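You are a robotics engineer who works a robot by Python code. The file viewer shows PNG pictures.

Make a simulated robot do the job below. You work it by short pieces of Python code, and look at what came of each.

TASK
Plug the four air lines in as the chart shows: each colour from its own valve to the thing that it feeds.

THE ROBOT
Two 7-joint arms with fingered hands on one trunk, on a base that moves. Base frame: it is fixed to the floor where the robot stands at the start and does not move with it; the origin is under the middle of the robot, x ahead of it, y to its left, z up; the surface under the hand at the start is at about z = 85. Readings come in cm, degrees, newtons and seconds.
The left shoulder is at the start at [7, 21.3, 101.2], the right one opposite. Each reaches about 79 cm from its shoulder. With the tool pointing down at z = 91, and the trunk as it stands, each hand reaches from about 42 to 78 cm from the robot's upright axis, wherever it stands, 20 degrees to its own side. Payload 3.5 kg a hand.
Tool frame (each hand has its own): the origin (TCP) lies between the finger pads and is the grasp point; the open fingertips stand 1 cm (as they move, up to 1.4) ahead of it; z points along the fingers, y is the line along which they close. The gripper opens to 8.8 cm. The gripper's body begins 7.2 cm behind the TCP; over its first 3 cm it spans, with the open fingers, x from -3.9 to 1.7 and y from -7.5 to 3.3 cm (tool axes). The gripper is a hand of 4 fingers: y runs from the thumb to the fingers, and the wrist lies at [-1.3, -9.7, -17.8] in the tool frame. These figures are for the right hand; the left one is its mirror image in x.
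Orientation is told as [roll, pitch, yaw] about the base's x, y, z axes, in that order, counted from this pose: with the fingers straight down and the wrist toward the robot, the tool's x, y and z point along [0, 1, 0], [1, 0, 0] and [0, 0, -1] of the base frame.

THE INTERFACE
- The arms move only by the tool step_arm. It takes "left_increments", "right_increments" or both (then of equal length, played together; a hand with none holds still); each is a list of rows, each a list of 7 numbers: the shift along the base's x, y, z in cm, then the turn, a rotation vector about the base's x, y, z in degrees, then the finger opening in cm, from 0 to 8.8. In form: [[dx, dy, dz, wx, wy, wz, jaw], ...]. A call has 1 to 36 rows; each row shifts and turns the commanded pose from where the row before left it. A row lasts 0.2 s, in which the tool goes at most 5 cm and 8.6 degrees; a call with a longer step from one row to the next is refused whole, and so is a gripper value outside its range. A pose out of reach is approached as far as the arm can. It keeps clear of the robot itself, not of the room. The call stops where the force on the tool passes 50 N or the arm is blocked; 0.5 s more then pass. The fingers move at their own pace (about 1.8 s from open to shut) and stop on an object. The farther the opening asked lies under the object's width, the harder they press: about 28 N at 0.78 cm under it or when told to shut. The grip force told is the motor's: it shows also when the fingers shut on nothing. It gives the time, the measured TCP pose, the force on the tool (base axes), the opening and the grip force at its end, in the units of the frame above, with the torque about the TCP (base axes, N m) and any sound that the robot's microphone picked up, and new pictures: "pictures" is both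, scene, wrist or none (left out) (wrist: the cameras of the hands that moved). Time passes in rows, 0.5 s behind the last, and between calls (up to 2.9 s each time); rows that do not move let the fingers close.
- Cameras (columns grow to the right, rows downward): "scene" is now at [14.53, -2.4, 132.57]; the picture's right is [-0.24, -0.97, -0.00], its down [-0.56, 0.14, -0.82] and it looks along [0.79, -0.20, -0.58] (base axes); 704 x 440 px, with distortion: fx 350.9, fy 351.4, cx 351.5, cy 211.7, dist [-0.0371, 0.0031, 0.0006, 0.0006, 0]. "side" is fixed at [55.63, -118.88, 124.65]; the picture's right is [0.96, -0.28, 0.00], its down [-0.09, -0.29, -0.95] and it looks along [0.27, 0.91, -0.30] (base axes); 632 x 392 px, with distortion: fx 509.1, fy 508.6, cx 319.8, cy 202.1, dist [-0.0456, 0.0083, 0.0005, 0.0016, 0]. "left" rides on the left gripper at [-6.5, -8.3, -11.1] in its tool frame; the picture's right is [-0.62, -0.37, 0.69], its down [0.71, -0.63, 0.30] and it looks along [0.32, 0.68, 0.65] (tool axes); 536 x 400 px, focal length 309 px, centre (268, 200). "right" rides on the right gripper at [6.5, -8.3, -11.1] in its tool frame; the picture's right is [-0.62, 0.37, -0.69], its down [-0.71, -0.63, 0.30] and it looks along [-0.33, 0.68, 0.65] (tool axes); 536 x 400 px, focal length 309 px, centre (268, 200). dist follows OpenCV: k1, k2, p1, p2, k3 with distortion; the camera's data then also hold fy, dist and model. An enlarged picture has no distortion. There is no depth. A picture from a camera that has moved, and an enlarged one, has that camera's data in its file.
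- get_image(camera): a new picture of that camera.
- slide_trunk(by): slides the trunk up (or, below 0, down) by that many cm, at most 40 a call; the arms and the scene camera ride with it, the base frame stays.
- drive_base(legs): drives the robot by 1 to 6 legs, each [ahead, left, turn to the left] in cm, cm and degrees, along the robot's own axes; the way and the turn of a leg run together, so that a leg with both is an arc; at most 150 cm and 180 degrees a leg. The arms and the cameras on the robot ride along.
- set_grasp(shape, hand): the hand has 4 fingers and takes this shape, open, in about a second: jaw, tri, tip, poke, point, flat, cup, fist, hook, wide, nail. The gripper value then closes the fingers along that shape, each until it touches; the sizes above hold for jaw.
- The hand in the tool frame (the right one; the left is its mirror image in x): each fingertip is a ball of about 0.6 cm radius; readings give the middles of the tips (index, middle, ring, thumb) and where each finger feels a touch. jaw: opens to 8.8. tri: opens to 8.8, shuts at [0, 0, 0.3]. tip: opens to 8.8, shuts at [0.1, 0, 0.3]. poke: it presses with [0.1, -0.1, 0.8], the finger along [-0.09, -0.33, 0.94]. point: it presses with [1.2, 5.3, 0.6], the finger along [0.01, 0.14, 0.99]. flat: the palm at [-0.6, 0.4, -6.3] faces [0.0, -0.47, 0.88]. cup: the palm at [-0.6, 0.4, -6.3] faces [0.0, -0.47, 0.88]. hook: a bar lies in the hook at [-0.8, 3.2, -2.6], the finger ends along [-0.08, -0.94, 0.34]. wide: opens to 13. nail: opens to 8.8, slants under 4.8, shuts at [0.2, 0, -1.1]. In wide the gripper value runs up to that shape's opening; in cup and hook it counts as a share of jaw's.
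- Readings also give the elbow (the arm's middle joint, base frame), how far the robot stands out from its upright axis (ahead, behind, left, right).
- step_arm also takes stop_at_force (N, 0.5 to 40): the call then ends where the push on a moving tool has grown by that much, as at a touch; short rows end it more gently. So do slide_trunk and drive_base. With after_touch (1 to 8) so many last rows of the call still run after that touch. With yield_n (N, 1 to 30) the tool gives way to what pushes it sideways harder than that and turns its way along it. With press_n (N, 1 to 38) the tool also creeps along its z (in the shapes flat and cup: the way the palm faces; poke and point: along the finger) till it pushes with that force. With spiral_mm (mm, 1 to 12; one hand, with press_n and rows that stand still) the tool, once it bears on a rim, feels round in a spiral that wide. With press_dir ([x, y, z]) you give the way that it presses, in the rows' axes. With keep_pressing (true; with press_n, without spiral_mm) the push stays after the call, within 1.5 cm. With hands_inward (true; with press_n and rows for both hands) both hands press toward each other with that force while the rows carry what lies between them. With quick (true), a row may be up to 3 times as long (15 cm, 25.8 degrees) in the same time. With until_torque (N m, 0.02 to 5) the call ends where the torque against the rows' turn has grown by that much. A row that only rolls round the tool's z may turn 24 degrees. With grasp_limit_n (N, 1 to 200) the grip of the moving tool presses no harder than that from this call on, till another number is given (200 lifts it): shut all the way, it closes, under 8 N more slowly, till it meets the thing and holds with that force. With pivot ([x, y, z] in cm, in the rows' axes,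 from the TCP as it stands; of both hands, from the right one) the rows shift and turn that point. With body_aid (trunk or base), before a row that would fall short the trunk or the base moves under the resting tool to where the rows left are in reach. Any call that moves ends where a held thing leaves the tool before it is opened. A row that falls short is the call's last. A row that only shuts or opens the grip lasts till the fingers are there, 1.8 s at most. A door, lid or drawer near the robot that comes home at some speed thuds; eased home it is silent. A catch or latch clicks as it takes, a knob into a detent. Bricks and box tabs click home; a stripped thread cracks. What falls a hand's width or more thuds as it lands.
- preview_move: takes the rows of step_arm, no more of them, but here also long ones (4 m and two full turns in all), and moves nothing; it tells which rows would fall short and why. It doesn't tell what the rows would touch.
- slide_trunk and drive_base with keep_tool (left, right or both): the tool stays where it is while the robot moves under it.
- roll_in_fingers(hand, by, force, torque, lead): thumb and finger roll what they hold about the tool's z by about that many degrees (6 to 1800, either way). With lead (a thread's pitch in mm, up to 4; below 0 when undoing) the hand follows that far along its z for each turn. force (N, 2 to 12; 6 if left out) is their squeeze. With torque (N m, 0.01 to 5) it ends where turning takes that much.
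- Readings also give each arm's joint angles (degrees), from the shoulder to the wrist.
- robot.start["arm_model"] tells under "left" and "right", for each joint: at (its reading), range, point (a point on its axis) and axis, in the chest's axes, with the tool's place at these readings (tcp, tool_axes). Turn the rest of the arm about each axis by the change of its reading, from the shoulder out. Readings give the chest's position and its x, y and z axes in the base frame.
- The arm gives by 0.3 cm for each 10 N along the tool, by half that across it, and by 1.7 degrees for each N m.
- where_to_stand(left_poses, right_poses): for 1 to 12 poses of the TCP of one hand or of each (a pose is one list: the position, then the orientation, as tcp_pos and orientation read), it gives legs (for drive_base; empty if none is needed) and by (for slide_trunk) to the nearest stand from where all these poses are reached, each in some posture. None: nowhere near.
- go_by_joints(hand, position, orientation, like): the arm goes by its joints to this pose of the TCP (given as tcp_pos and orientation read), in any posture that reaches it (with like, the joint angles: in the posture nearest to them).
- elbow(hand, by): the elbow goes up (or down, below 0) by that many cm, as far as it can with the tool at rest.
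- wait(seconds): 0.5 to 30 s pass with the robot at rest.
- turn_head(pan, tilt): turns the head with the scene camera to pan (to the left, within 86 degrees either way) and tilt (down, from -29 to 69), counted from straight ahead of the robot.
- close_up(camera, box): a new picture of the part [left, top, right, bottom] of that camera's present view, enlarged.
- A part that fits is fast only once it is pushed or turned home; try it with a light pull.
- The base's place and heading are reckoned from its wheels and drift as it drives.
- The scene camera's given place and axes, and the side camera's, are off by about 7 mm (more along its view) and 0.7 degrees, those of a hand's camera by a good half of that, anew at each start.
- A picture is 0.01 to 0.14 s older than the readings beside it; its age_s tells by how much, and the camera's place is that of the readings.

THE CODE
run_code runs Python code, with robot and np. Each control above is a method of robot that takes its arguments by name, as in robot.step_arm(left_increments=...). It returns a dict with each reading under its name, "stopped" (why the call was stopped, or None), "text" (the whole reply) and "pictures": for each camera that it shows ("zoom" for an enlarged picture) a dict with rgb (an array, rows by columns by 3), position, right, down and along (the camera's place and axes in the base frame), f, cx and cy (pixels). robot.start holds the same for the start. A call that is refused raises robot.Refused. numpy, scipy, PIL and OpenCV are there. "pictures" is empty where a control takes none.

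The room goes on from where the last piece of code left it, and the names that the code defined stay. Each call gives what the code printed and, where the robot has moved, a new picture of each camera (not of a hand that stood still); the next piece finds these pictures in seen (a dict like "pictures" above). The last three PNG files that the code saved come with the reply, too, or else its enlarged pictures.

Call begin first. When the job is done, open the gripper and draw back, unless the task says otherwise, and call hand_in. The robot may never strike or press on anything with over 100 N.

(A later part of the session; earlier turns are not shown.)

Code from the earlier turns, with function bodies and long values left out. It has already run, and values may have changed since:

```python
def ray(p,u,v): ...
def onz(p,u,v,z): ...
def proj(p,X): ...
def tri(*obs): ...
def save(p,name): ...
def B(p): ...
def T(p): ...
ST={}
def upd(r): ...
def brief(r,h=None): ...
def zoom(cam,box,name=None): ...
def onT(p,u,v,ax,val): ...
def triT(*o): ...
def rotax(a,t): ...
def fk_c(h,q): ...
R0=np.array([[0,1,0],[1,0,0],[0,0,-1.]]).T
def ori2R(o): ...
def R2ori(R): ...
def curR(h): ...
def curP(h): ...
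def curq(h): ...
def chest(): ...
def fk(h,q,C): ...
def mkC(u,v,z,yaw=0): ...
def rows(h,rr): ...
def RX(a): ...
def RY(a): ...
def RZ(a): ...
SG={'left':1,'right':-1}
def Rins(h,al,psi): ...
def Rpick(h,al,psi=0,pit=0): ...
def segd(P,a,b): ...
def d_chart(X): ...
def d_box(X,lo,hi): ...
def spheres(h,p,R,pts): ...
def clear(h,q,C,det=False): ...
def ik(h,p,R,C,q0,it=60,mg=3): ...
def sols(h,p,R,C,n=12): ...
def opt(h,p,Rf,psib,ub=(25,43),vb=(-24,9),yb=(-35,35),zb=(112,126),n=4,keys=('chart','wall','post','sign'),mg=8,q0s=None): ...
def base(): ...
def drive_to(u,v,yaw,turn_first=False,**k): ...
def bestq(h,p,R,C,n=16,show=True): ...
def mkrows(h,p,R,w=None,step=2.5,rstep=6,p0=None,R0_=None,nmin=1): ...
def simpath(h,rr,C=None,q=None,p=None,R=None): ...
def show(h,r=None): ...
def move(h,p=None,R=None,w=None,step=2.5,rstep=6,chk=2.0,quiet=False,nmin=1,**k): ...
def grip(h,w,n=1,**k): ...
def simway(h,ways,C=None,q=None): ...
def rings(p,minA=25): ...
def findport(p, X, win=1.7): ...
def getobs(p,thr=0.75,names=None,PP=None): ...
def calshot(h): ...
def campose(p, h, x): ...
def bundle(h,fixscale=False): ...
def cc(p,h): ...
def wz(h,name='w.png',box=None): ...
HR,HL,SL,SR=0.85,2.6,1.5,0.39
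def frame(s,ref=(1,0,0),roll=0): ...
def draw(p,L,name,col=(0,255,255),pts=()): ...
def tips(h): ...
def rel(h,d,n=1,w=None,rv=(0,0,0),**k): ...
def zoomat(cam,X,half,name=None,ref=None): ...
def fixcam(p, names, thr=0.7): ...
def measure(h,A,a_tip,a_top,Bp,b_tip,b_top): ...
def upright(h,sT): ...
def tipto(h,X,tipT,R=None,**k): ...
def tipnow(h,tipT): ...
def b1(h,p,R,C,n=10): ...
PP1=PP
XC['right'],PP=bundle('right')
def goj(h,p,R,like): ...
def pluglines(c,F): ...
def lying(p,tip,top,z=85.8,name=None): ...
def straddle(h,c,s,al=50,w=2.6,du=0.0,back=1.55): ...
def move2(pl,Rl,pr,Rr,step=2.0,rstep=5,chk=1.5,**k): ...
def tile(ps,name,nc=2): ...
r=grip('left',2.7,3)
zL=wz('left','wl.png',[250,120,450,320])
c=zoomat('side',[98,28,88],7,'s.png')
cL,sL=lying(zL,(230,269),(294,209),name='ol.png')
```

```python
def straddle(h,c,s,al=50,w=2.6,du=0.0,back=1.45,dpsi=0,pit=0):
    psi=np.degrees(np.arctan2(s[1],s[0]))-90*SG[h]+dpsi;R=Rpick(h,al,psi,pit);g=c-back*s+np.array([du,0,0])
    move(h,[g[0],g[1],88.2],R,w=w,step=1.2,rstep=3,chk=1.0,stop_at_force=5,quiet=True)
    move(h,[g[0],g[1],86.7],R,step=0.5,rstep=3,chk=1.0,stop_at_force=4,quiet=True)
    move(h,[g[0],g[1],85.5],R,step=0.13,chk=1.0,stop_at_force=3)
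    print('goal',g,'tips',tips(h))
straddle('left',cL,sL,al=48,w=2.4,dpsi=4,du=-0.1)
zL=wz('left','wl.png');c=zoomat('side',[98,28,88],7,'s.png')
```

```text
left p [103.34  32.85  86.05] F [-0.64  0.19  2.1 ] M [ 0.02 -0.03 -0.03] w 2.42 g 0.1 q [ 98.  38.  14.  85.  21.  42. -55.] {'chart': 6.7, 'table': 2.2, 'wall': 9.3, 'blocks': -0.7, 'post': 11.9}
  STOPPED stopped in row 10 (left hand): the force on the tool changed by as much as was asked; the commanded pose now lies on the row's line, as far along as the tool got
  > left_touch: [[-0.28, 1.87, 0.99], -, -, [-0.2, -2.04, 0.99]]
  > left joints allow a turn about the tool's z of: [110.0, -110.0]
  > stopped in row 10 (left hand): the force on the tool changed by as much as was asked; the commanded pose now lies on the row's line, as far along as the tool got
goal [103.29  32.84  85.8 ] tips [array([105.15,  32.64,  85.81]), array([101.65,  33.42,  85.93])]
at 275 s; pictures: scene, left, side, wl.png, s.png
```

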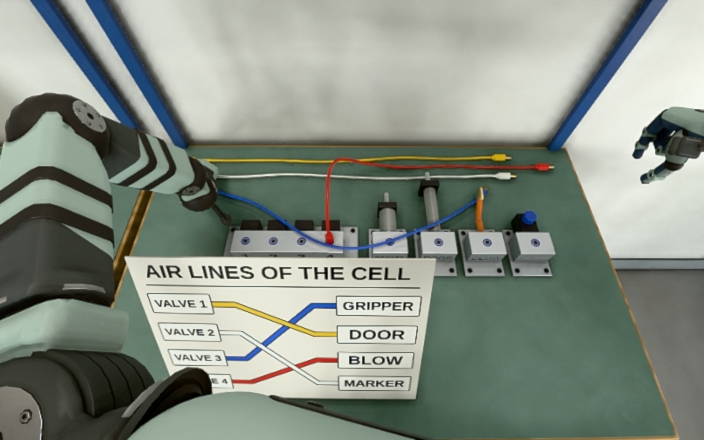

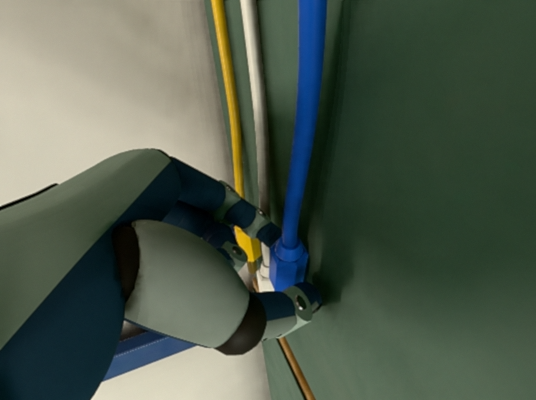

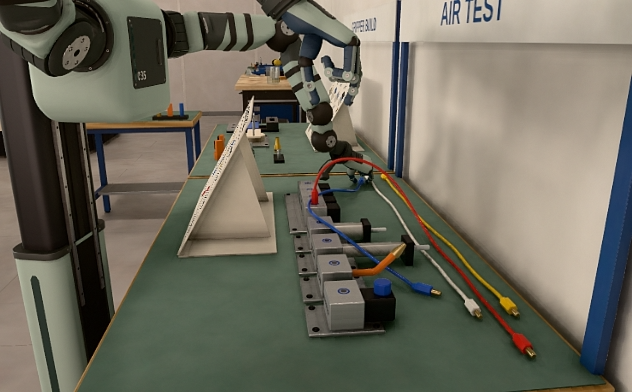

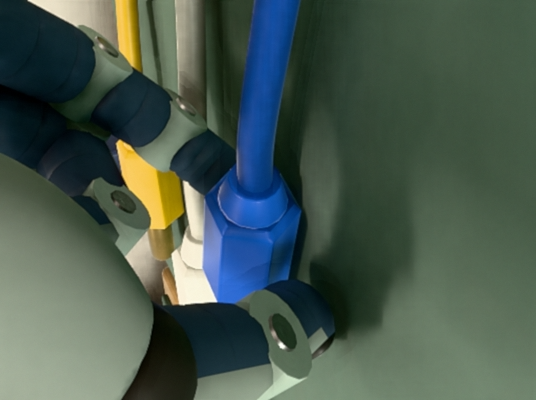

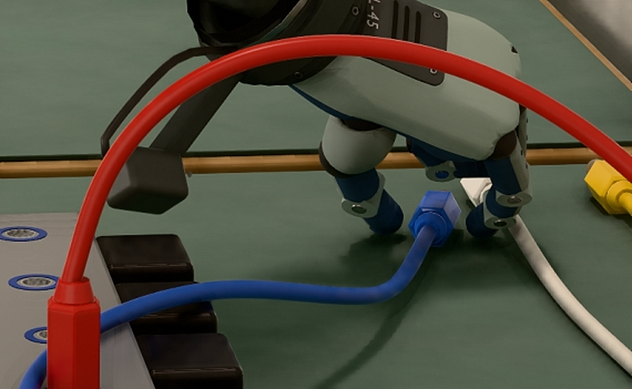

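```python
def seat(h,lim=17):
    r=grip(h,1.8,2,grasp_limit_n=lim);p=curP(h)
    move(h,[p[0],p[1],p[2]-0.6],None,step=0.1,stop_at_force=3,chk=None,quiet=True)
    r=grip(h,0,3,grasp_limit_n=lim);show(h,r);print(ST[h+'_fingertips'])
rel('left',[0.05,0.15,0.1])
seat('left')
zL=wz('left','wl0.png')
rel('left',[-0.5,-1,4],n=5)
zL=wz('left','wl.png');c=zoomat('side',curP('left'),5,'s.png')
```

```text
left p [103.33  32.91  85.93] F [ 0.82 -0.06  0.5 ] M [-0.04  0.02  0.  ] w 2.27 g 0.0 q [ 98.  38.  14.  85.  20.  42. -56.] {'chart': 6.7, 'table': 2.2, 'wall': 9.4, 'blocks': -0.5, 'post': 11.8}
  > left_touch: [-, -, -, [-0.29, -2.09, 1.06]]
  > left joints allow a turn about the tool's z of: [110.0, -110.0]
left p [103.35  32.87  85.93] F [-0.3  -0.05  0.1 ] M [0.02 0.03 0.01] w 1.48 g 1.3 q [ 98.  38.  14.  85.  20.  42. -55.] {'chart': 6.8, 'table': 2.2, 'wall': 9.3, 'blocks': -0.6, 'post': 11.8}
  STOPPED stopped in row 4 (left hand): the force on the tool changed by as much as was asked; the commanded pose now lies on the row's line, as far along as the tool got
  > left_touch: [[-0.01, 1.01, 0.37], -, -, [-0.02, -0.77, 0.34]]
  > left joints allow a turn about the tool's z of: [110.0, -110.0]
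  > stopped in row 4 (left hand): the force on the tool changed by as much as was asked; the commanded pose now lies on the row's line, as far along as the tool got
left p [103.35  32.88  85.94] F [ 0.51 -0.01  1.1 ] M [ 0.02  0.02 -0.03] w 1.37 g 11.5 q [ 98.  38.  14.  85.  20.  42. -55.] {'chart': 6.8, 'table': 2.2, 'wall': 9.3, 'blocks': -0.6, 'post': 11.8}
  > left_mean force: [-0.28, 0.25, 0.98]
  > left_touch: [[0.12, 0.87, 0.2], -, -, [-0.13, -0.8, 0.27]]
  > right_mean force: [0.06, 0.01, 0.11]
  > left joints allow a turn about the tool's z of: [110.0, -110.0]
[[-0.03, 1.15, 0.33], [0.72, -0.23, -4.86], [2.06, -0.46, -5.45], [0.01, -1.26, 0.1]]
left p [102.93  31.96  89.94] F [-0.7  -1.24  0.7 ] M [0.01 0.   0.02] w 0.96 g 12.2 q [107.  40.  13.  92.  25.  43. -55.] {'chart': 8.0, 'table': 6.1, 'wall': 9.8, 'blocks': 1.4}
  > left_touch: [[-0.28, 0.94, -1.32], [0.6, 1.07, -2.3], -, -]
  > left joints allow a turn about the tool's z of: [130.0, -50.0]
at 281 s; pictures: scene, left, side, wl0.png, wl.png, s.png
```

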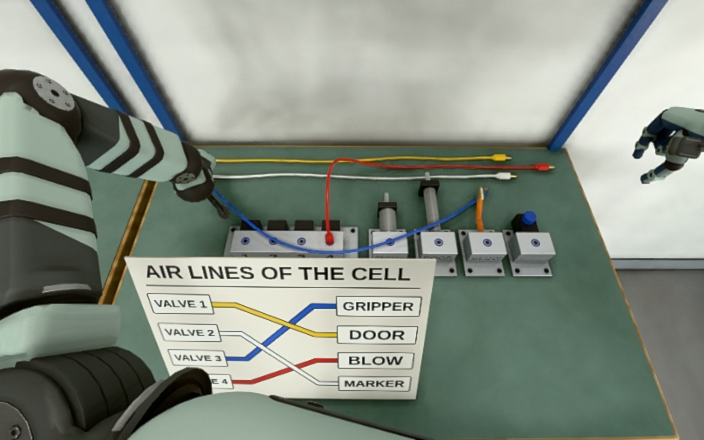

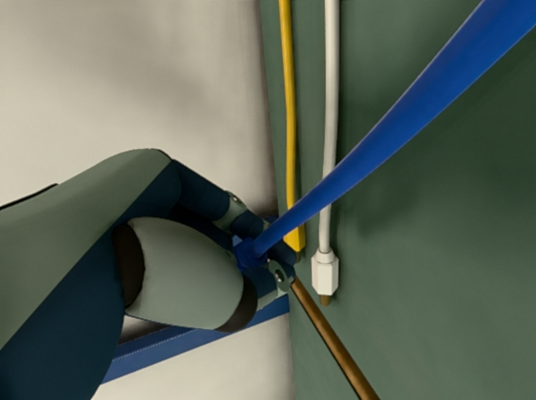

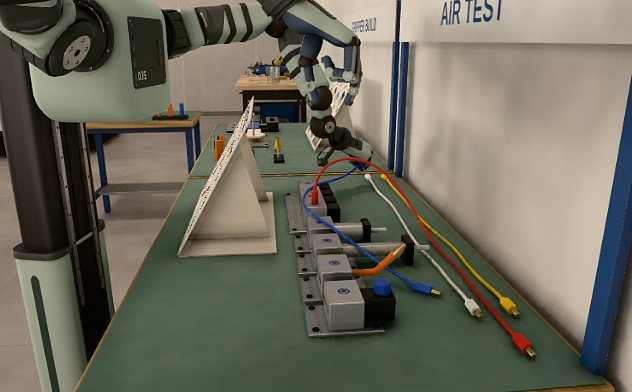

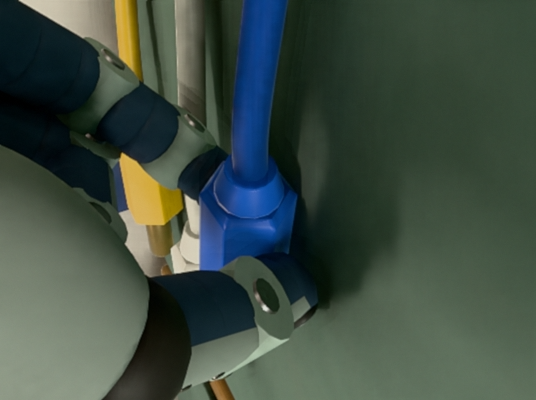

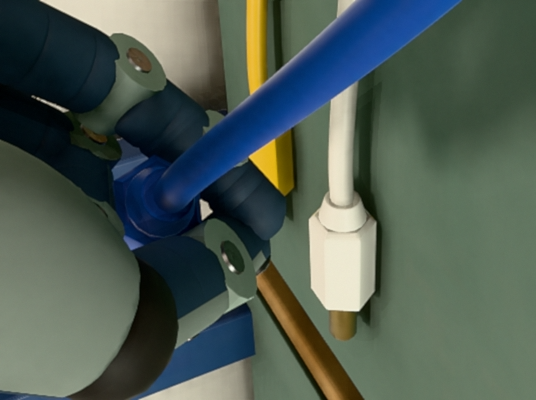

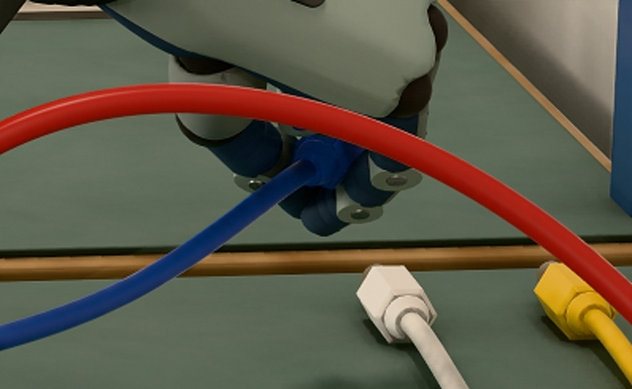

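```python
move('left',[102.3,33.5,87.3],Rpick('left',65,0),step=0.6,rstep=2,stop_at_force=4,quiet=True)
move('left',[102.3,33.5,86.3],None,step=0.3,rstep=2,stop_at_force=3)
r=grip('left',3.2,3);show('left',r)
move('left',[102,32.5,90.5],Rpick('left',52,0),step=0.8,rstep=2,stop_at_force=5)
zL=wz('left','wl.png',[250,120,450,320]);c=zoomat('side',[98,28,88],7,'s.png')
```

```text
left p [102.3   33.59  86.32] F [-0.06 -0.21  0.5 ] M [-0.02 -0.    0.01] w 0.62 g 12.4 q [103.  46.  18.  84.  22.  29. -46.] {'chart': 7.4, 'table': 3.0, 'wall': 9.8, 'blocks': 1.8, 'post': 10.6}
  > left_touch: [[-0.16, 0.83, -1.06], [0.64, 0.92, -2.4], -, -]
  > left joints allow a turn about the tool's z of: [100.0, -70.0]
left p [102.3   33.59  86.34] F [ 0.21 -0.06  0.  ] M [ 0.   -0.02  0.01] w 3.09 g 0.0 q [103.  46.  18.  84.  22.  29. -46.] {'chart': 7.4, 'table': 3.0, 'wall': 9.8, 'blocks': 1.8, 'post': 10.6}
  > left_mean force: [0.26, 0.2, -0.02]
  > right_mean force: [-0.05, 0.14, -0.08]
  > left joints allow a turn about the tool's z of: [100.0, -70.0]
left p [101.98  32.29  90.43] F [ 0.38 -0.44 -0.4 ] M [ 0.03  0.01 -0.01] w 3.09 g 0.0 q [106.  40.  22.  89.  43.  37. -38.] {'chart': 9.2, 'table': 6.9, 'wall': 10.2, 'blocks': 2.9}
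  > left joints allow a turn about the tool's z of: [120.0, -70.0]
at 289 s; pictures: scene, left, side, wl.png, s.png
```

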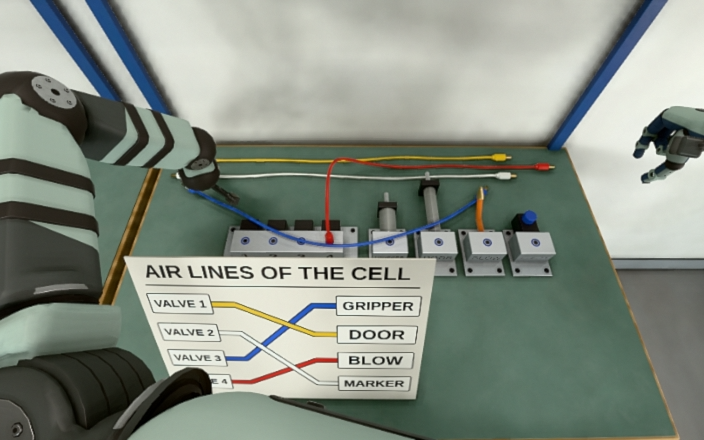

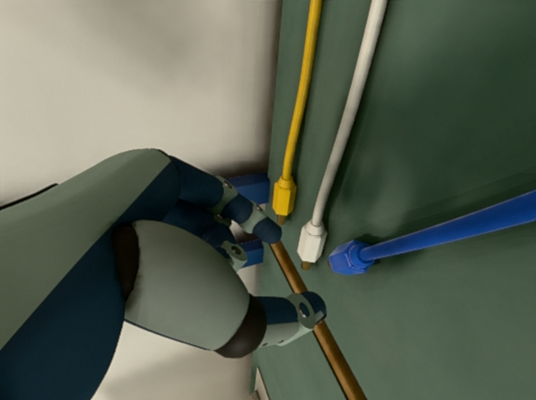

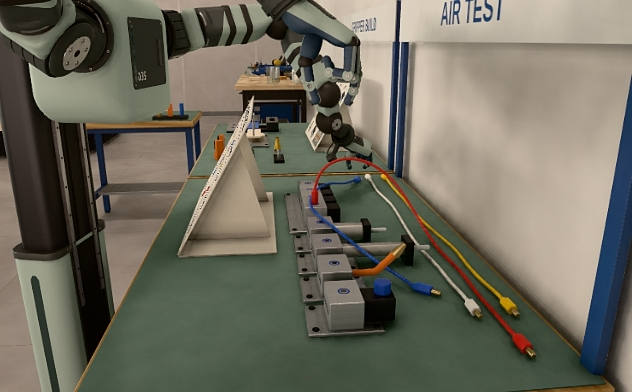

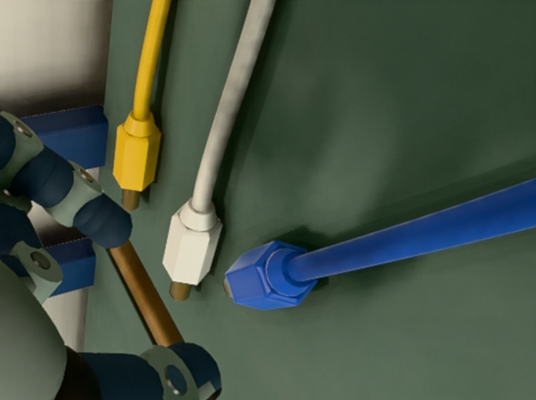

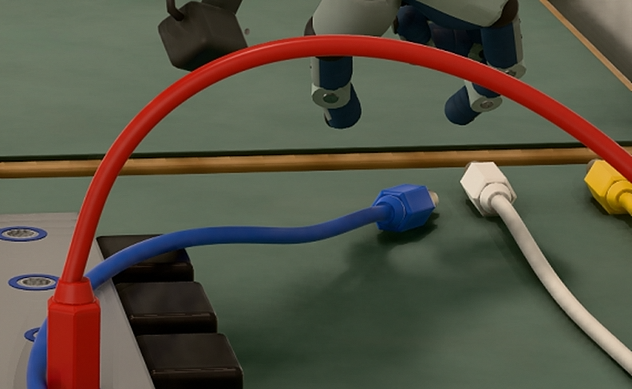

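```python
cL,sL=lying(zL,(235,286),(294,267),name='ol.png')
# finer model of the valve block and the camera body
def camclear(h,p,R):
    c=np.array([[x,y,z] for x in(-1,0,1) for y in(-1,0,1) for z in(-1,0,1)])*1.45
    Rc=np.array([[-0.62*1,-0.37*SG[h],0.69*SG[h]],[0.71*SG[h],-0.63,0.30],[0.32*SG[h],0.68,0.65]]).T
    X=p+(np.array([-6.5*SG[h],-8.3,-11.1])-1.0*Rc[:,2]+c@Rc.T)@R.T
    return dict(cam=X.mean(0),low=X[:,2].min().round(1),block=d_box(X,[83.6,-3,85],[88.2,20.3,90.15]).min().round(1),sol=d_box(X,[88,-2.5,85],[92.2,19.8,88.8]).min().round(1))
for ps in(-35,-25,-15):
    for al in(50,55): print(ps,al,camclear('left',np.array([*(cL-1.45*sL)[:2],86]),Rpick('left',al,ps)))
print('previous',camclear('left',np.array([103.34,32.85,86]),Rpick('left',48,-14)))
```

```text
tip [103.63  36.23  85.8 ] top [101.83  33.13  85.8 ] len 3.58 dir 59.8 hexfront [103.18  35.46  85.8 ]
-35 50 {'cam': array([87.77, 28.89, 90.62]), 'low': np.float64(88.5), 'block': np.float64(7.0), 'sol': np.float64(7.8)}
-35 55 {'cam': array([88.03, 29.26, 91.71]), 'low': np.float64(89.6), 'block': np.float64(7.5), 'sol': np.float64(8.3)}
-25 50 {'cam': array([88.91, 26.42, 90.62]), 'low': np.float64(88.5), 'block': np.float64(4.3), 'sol': np.float64(5.1)}
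-25 55 {'cam': array([89.1 , 26.83, 91.71]), 'low': np.float64(89.6), 'block': np.float64(4.8), 'sol': np.float64(5.6)}
-15 50 {'cam': array([90.47, 24.19, 90.62]), 'low': np.float64(88.5), 'block': np.float64(2.3), 'sol': np.float64(2.6)}
-15 55 {'cam': array([90.59, 24.62, 91.71]), 'low': np.float64(89.6), 'block': np.float64(2.7), 'sol': np.float64(3.4)}
previous {'cam': array([91.5 , 22.48, 90.17]), 'low': np.float64(88.1), 'block': np.float64(2.2), 'sol': np.float64(0.9)}
at 289 s; pictures: ol.png
```

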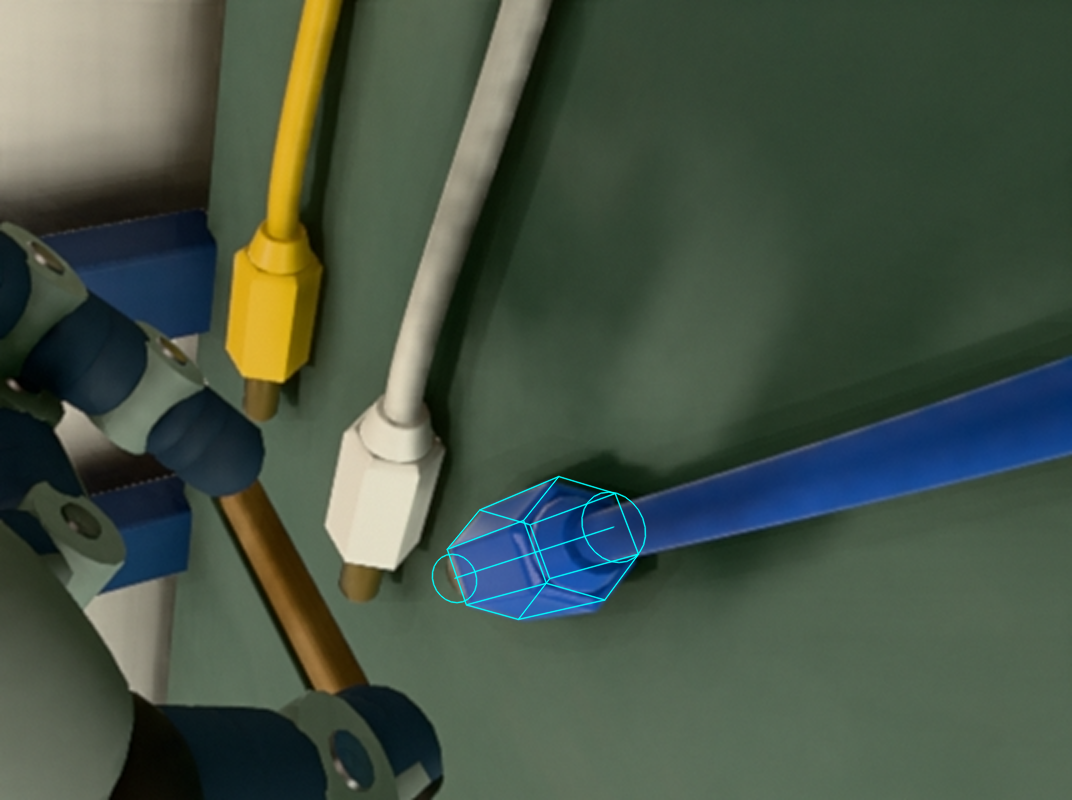

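```python
move('left',[101.5,34,91],Rpick('left',55,-28),step=0.8,rstep=3,stop_at_force=5)
zL2=wz('left','wl.png',[250,120,450,320]);c2=zoomat('scene',cL,5,'c.png')
```

```text
left p [101.49  34.14  90.94] F [-0.1  -0.02  0.4 ] M [ 0.01 -0.03  0.04] w 3.11 g 0.1 q [118.  49.  -4.  97.  -7.  32. -81.] {'chart': 6.8, 'table': 7.7, 'wall': 11.7, 'blocks': 7.1}
  > left joints allow a turn about the tool's z of: [240.0, -200.0]
at 292 s; pictures: scene, left, side, wl.png, c.png
```

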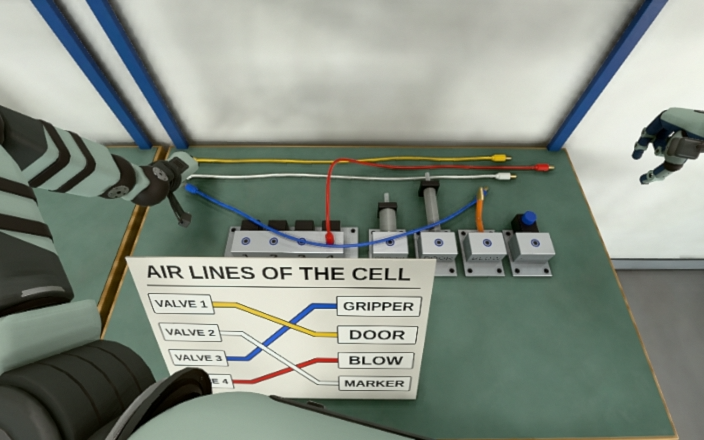

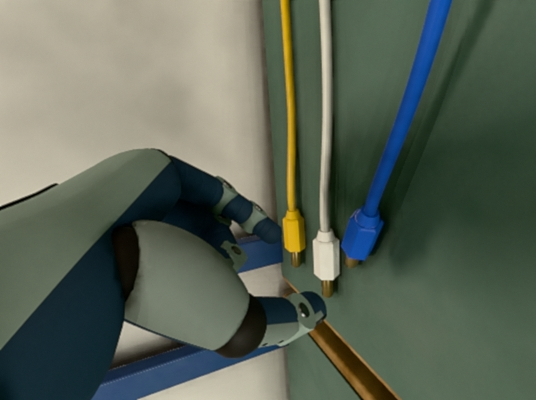

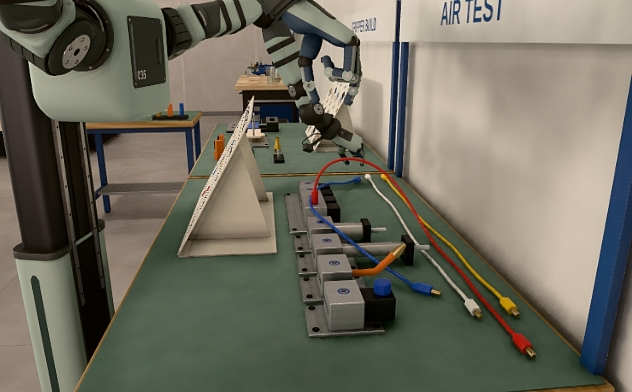

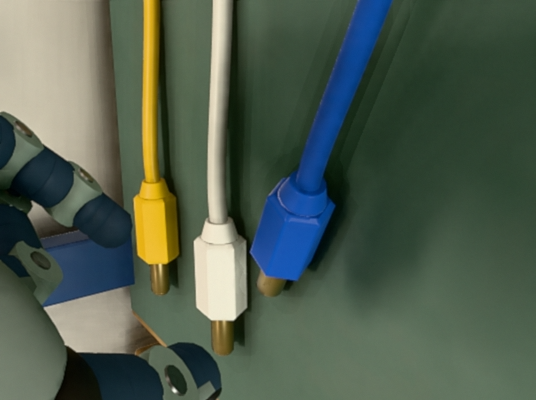

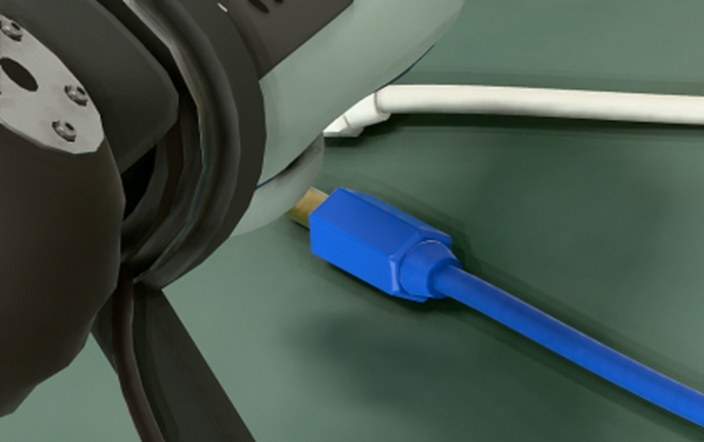

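```python
print(triT((zL,235,286),(zL2,270,284)),triT((zL,294,267),(zL2,310,186)))
cL,sL=lying(zL2,(270,284),(310,186))
a=onT(zL2,270,284,2,86.0);b=onT(zL2,310,186,2,85.8);print(a,b)
print(onT(c2,297,203,2,85.9),onT(c2,443,275,2,85.8),onT(c2,378,100,2,85.8),'white cone by hand cam',onT(zL2,219,220,2,85.8))
```

```text
(array([103.61,  36.21,  85.78]), [0.03, 0.03]) (array([101.38,  32.43,  86.23]), [0.08, 0.08])
tip [103.52  36.16  85.8 ] top [101.77  32.6   85.8 ] len 3.97 dir 63.9 hexfront [103.04  35.19  85.8 ]
[103.25  35.99  86.  ] [101.77  32.6   85.8 ]
[103.63  36.77  85.9 ] [101.87  33.27  85.8 ] [106.46  35.81  85.8 ] white cone by hand cam [106.31  34.99  85.8 ]
at 292 s; pictures: none, as the robot has not moved
```

```python
sL=np.array([np.cos(np.radians(60)),np.sin(np.radians(60)),0]);g=np.array([103.04,35.26,86])-1.45*sL
R=Rpick('left',52,-30)
move('left',[g[0],g[1],88.2],R,w=2.6,step=1,stop_at_force=5,quiet=True)
move('left',[g[0],g[1],86.25],R,step=0.3,stop_at_force=3)
zL=wz('left','wl0.png');print(tips('left'))
draw(zL,pluglines(np.array([103.04,35.26,85.85]),frame([sL[0],sL[1],-0.13],np.cross(sL,[0,0,1]))),'ol.png',pts=tips('left'));
```

```text
left p [102.43  34.05  86.13] F [-0.09  0.49  0.2 ] M [0.02 0.   0.  ] w 2.74 g 0.0 q [103.  45.   0.  88. -13.  35. -82.] {'chart': 5.7, 'table': 2.7, 'wall': 11.1, 'blocks': 4.7}
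  > left joints allow a turn about the tool's z of: [230.0, -190.0]
[array([104.13,  33.29,  85.86]), array([100.82,  35.19,  85.87])]
at 296 s; pictures: scene, left, side, wl0.png, ol.png
```

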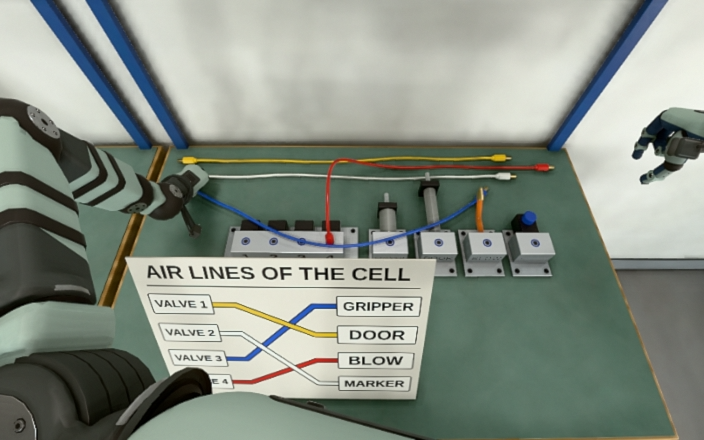

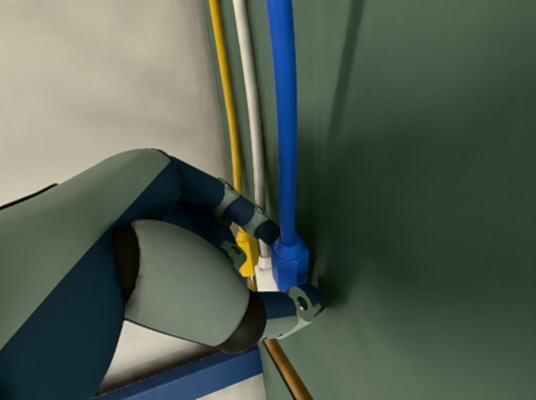

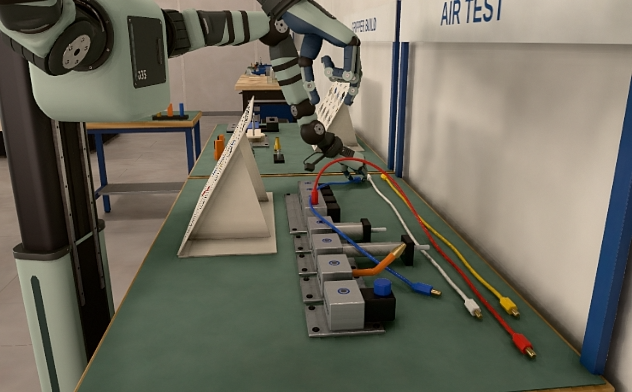

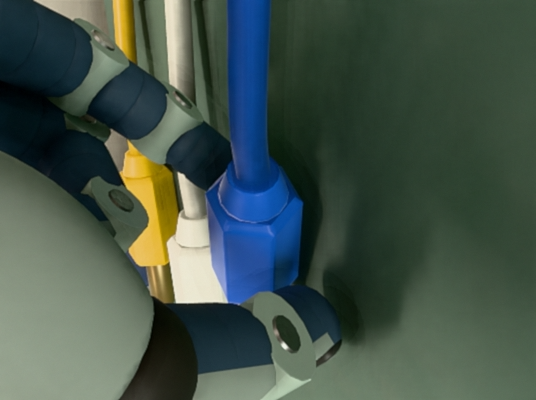

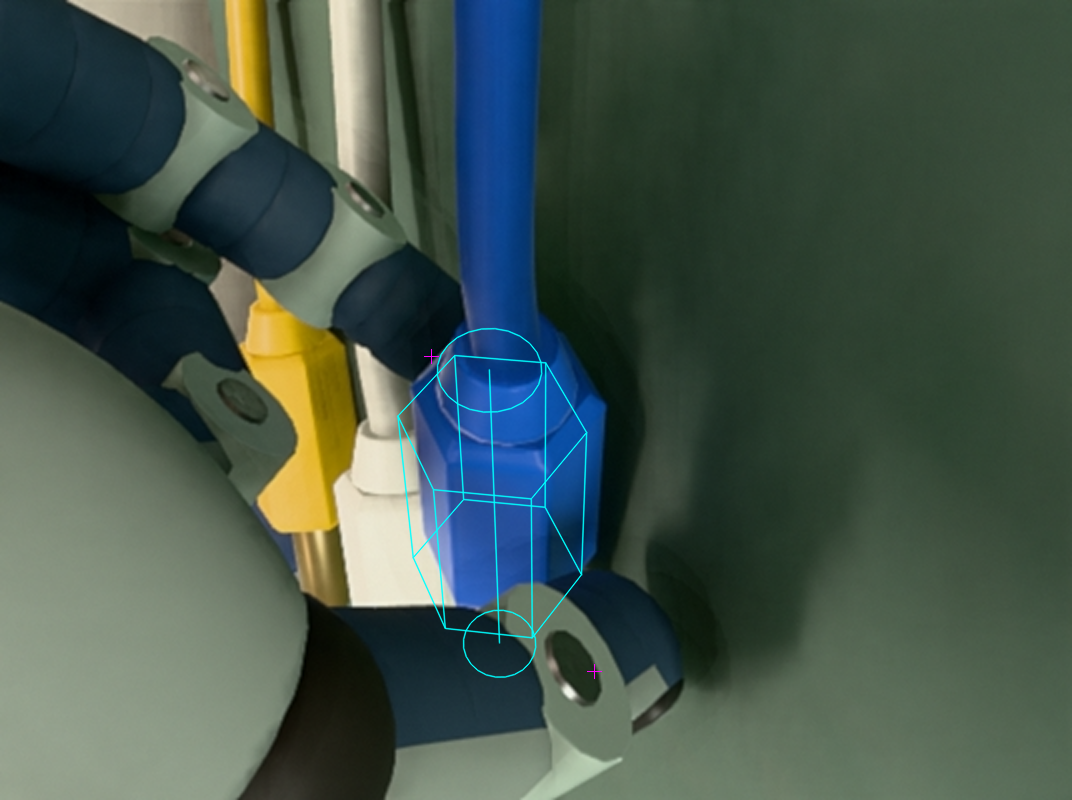

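```python
r=grip('left',0,3,grasp_limit_n=17);show('left',r);print(ST['left_fingertips'])
zL=wz('left','wl0.png')
rel('left',[0,-0.5,2.5],n=5)
zL=wz('left','wl.png');c=zoomat('side',curP('left'),5,'s.png');print(ST['left_fingertips'])
```

```text
left p [102.42  34.07  86.13] F [0.7  1.24 0.2 ] M [-0.04 -0.02 -0.03] w 1.3 g 17.1 q [103.  45.   0.  88. -13.  35. -82.] {'chart': 5.7, 'table': 2.7, 'wall': 11.1, 'blocks': 4.7}
  > left_mean force: [-0.01, 0.09, 0.09]
  > left_touch: [[-0.09, 1.01, 0.27], -, -, [0.13, -0.56, 0.1]]
  > right_mean force: [-0.07, 0.03, 0.07]
  > left joints allow a turn about the tool's z of: [230.0, -190.0]
[[-0.04, 1.29, 0.27], [0.72, -0.15, -4.8], [2.14, -0.48, -5.29], [0.07, -0.87, 0.2]]
left p [102.4   33.57  88.53] F [-0.17  0.38 -0.4 ] M [-0.    0.01  0.02] w 1.3 g 17.0 q [111.  46.  -2.  93. -10.  35. -83.] {'chart': 5.9, 'table': 5.0, 'wall': 11.2, 'blocks': 5.0}
  > left_touch: [[-0.11, 1.0, 0.3], -, -, [0.12, -0.63, 0.09]]
  > left joints allow a turn about the tool's z of: [240.0, -190.0]
[[-0.04, 1.29, 0.27], [0.83, -0.17, -4.99], [2.13, -0.42, -5.52], [0.04, -0.86, 0.11]]
at 299 s; pictures: scene, left, side, wl0.png, wl.png, s.png
```

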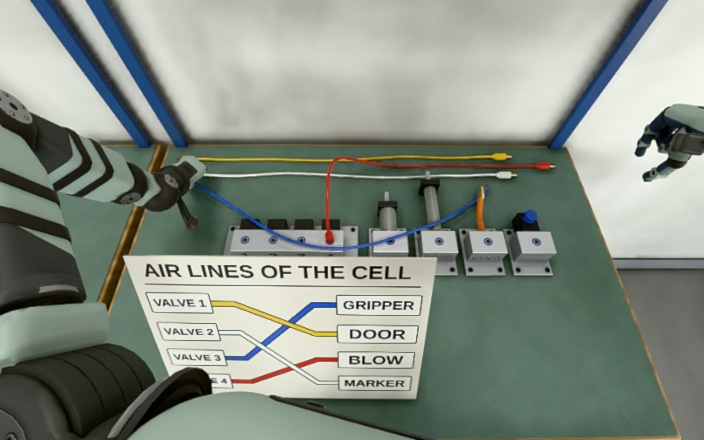

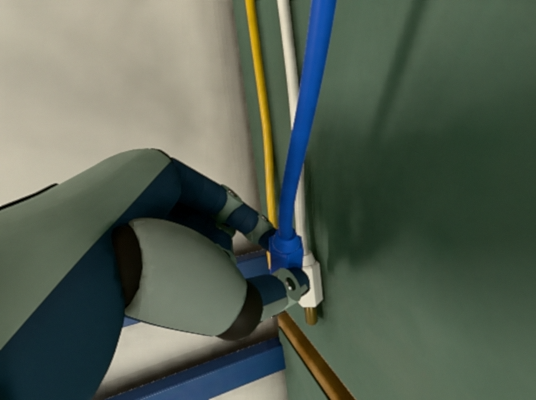

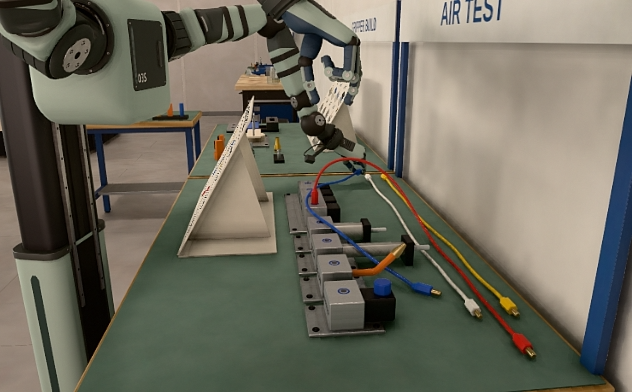

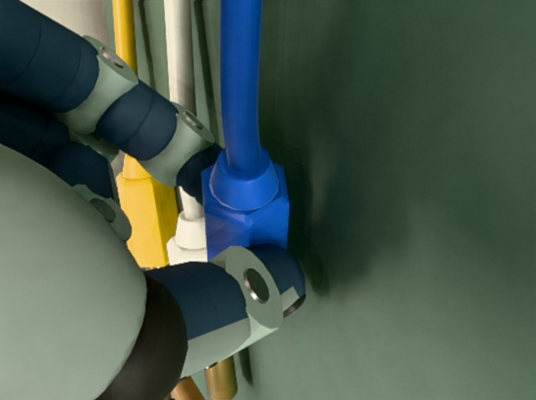

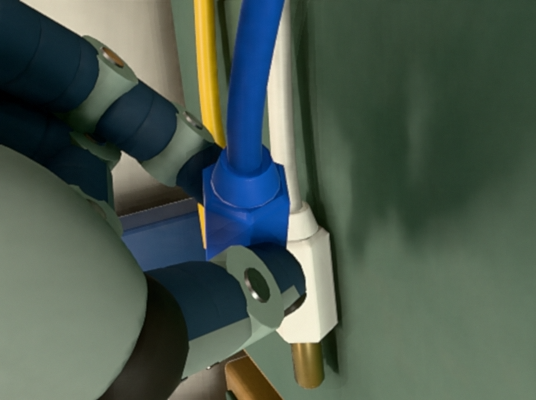

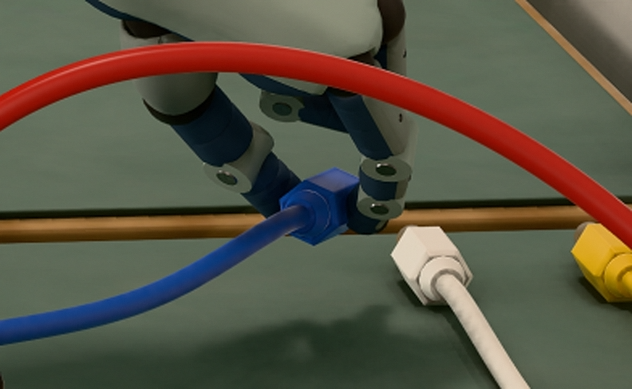

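```python
simway('left',[([100,28,97],RZ(-35)@R0),([94,17,100],Rins('left',45,-48)),([86,5.7,97],Rins('left',48,-55)),([86,5.7,91.3],Rins('left',48,-55))])
move('left',[100,28,97],RZ(-35)@R0,step=1.5,rstep=4)
move('left',[94,17,100],Rins('left',45,-48),step=1.5,rstep=4)
zL=wz('left','wl.png')
```

```text
[100.  28.  97.] e 0 [135.  53.  -7.  91.  -7. -15. -70.] {'chart': (6.9, 8), 'table': (6.3, 20), 'wall': (11.2, 20), 'blocks': (6.1, 15)}
[ 94.  17. 100.] e 0 [111.  59.  21.  75. -16. -60. -47.] {'chart': (10.6, 7), 'blocks': (10.6, 21)}
[86.   5.7 97. ] e 0 [110.  52.  20.  97. -16. -42. -51.] {'chart': (6.6, 8), 'blocks': (6.7, 21)}
[86.   5.7 91.3] e 0 [ 97.  49.  25.  88. -21. -42. -52.] {'chart': (4.7, 7), 'table': (6.3, 21), 'blocks': (1.0, 21)}
left p [99.72 27.95 97.24] F [ 0.17 -0.38  1.3 ] M [ 0.02 -0.01  0.01] w 1.24 g 17.3 q [136.  53.  -9.  92.  -8. -15. -70.] {'chart': 11.7}
  > left_touch: [[-0.07, 0.87, 0.21], -, -, [-0.04, -0.64, 0.12]]
  > left joints allow a turn about the tool's z of: [160.0, -150.0]
left p [ 94.36  16.89 100.1 ] F [-0.54  0.21 -0.2 ] M [-0.   -0.03  0.03] w 1.2 g 16.8 q [112.  59.  20.  76. -18. -59. -46.] {'chart': 10.6, 'blocks': 10.7}
  > left_touch: [[-0.16, 0.88, 0.34], -, -, [-0.04, -0.6, 0.25]]
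  > left joints allow a turn about the tool's z of: [20.0, -170.0]
at 305 s; pictures: scene, left, side, wl.png
```

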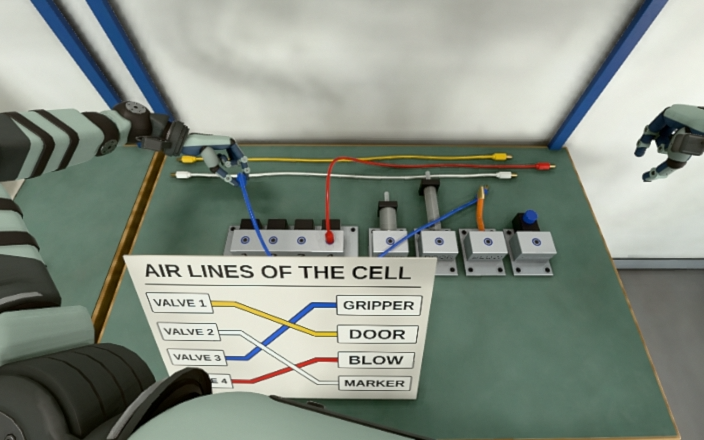

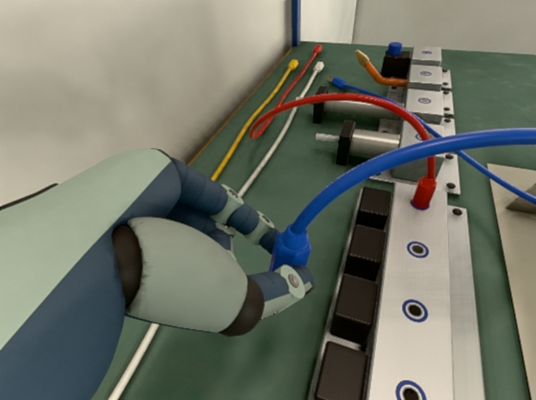

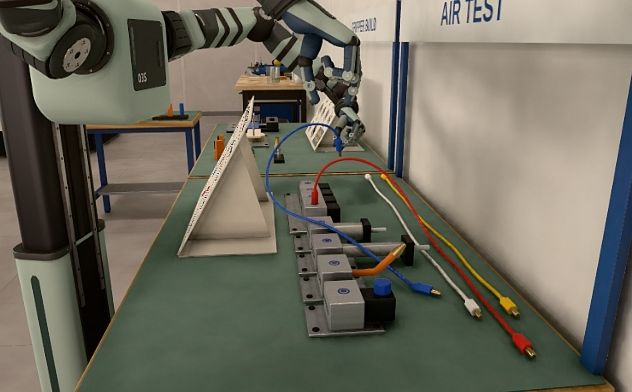

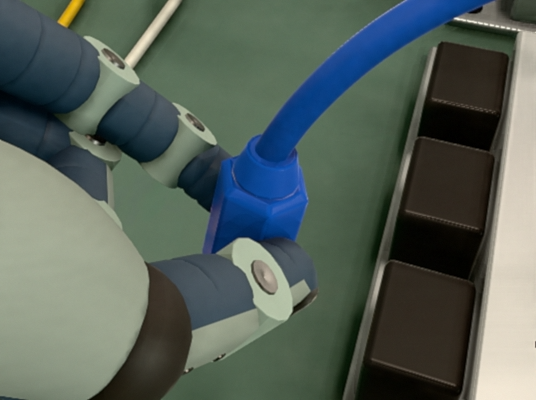

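```python
PREL={k:v-PP1['V4'] for k,v in PP1.items()}
def relocate(h,names):
    global PP
    p=cc(robot.get_image(camera=h)['pictures'][h],h);d=[]
    for n in names:
        X=PP[n].copy();X[2]=90.1;f=findport(p,X)
        if f and f[2]>0.8: d.append(f[0]-PP1[n]);print('  ',n,f[0],round(f[2],2))
    if d:
        m=np.mean(d,0);m[2]=0;PP={k:np.array([v[0]+m[0],v[1]+m[1],90.1]) for k,v in PP1.items()};print('shift',m)
relocate('left',['V1','V2','V3'])
move('left',PP['V3']+[0.3,0,7],Rins('left',52,-55),step=1.2,rstep=3)
sz=zoomat('side',PP['V3']+[0,0,4],6,'s.png');cz=zoomat('scene',PP['V3']+[0,0,4],6,'c.png');z=wz('left')
```

```text
V2 [86.32 11.33 90.1 ] 0.96
   V3 [86.29  5.49 90.1 ] 0.97
shift [ 0.4  -0.18  0.  ]
left p [86.41  5.52 96.97] F [ 0.07 -0.39 -0.5 ] M [ 0.   -0.07  0.01] w 1.21 g 17.0 q [106.  52.  22.  93. -20. -46. -46.] {'chart': 6.4, 'table': 11.6, 'blocks': 6.3}
  > left_touch: [[-0.05, 0.91, 0.31], -, -, [-0.13, -0.63, 0.14]]
  > left joints allow a turn about the tool's z of: [40.0, -180.0]
at 308 s; pictures: scene, left, side, s.png, c.png, w.png
```

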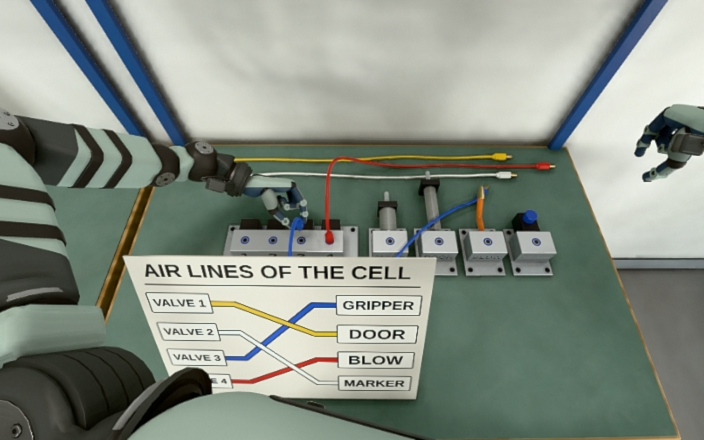

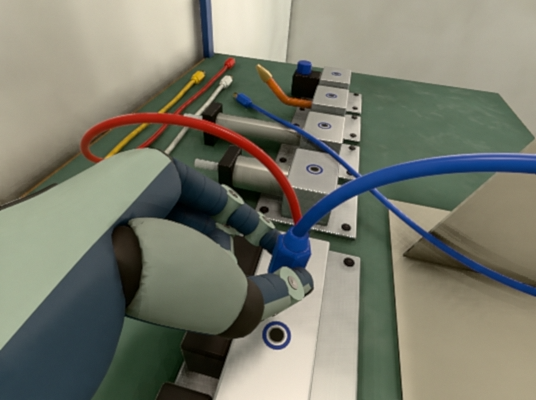

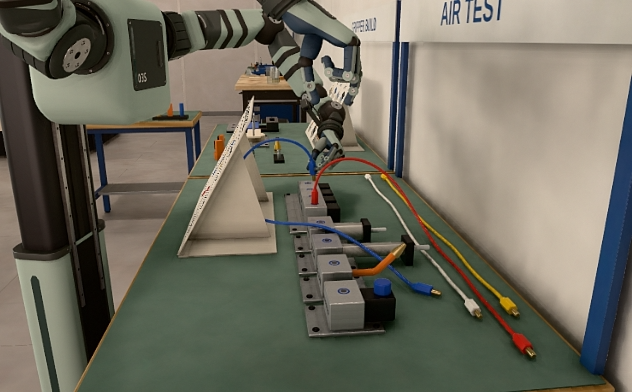

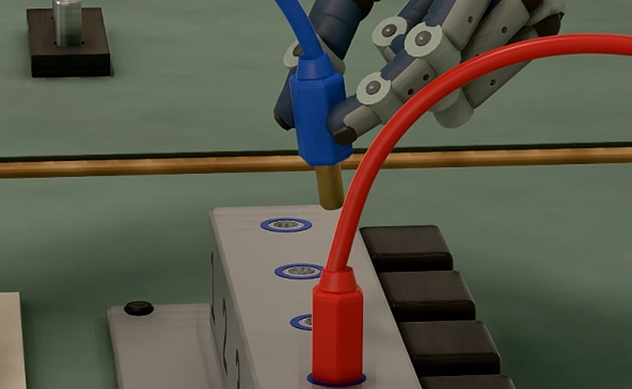

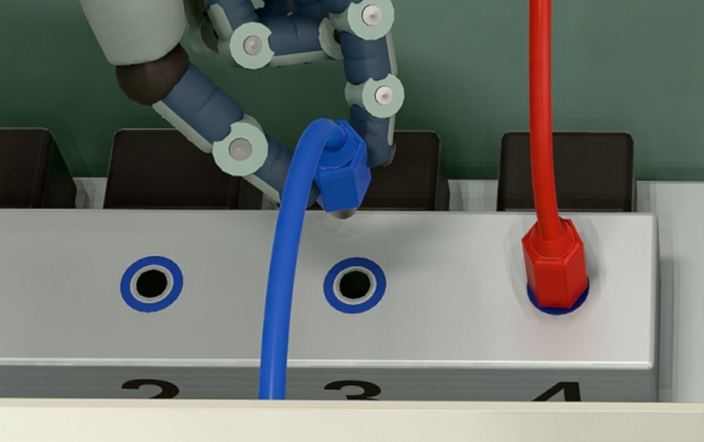

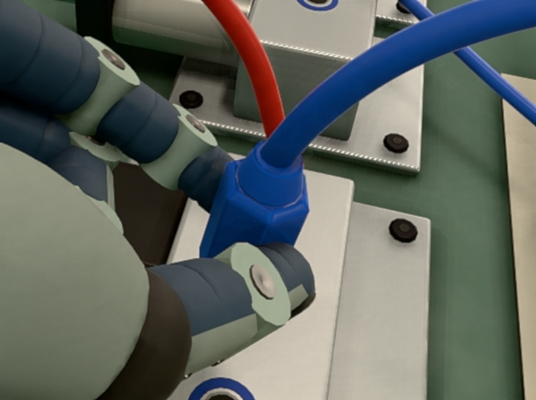

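```python
S_=fixcam(sz,['V1','V2'],0.6);C_=fixcam(cz,['V3','V2'])
tipT,sT=measure('left',S_,(332,205),(313,57),C_,(343,207),(335,137))
def overlay(h,tipT,sT,ps,name='o.png'):
    R=curR(h);c=curP(h)+R@(tipT-SL*sT);F=frame(R@sT,R[:,1],30)
    ims=[{'rgb':draw(p,pluglines(c,F),None)} for p in ps]
    out=[]
    for p,im in zip(ps,ims):
        u,v=proj(p,B(c-1.0*F[:,2]))*2;u=int(np.clip(u,260,im['rgb'].shape[1]-260));v=int(np.clip(v,300,im['rgb'].shape[0]-300));out.append({'rgb':im['rgb'][v-300:v+300,u-260:u+260]})
    tile(out,name,len(out))
overlay('left',tipT,sT,[S_,C_,z])
Rg=upright('left',sT);print(np.degrees(np.arccos(sT[2])))
simway('left',[(PP['V3']+[0,0,0.6]-Rg@tipT,Rg),(PP['V3']+[0,0,-1.5]-Rg@tipT,Rg)])
```

```text
tip [86.74  5.42 93.92] [0.0, 0.0] top [86.14  4.99 98.71] [0.0, 0.0] len 4.85 lean of top toward u,v (deg) [-7.13 -5.07]
in tool: tip [2.53 0.28 1.7 ] dir [0.87 0.   0.49]
60.867277548685706
[86.35  5.87 93.74] e 0 [ 88.  51.  34.  80. -28. -55. -39.] {'chart': (4.1, 6), 'table': (7.8, 21), 'blocks': (2.5, 21)}
[86.35  5.87 91.64] e 0 [ 83.  50.  36.  76. -29. -56. -39.] {'chart': (3.2, 6), 'table': (5.7, 21), 'blocks': (0.4, 21)}
at 308 s; pictures: o.png
```

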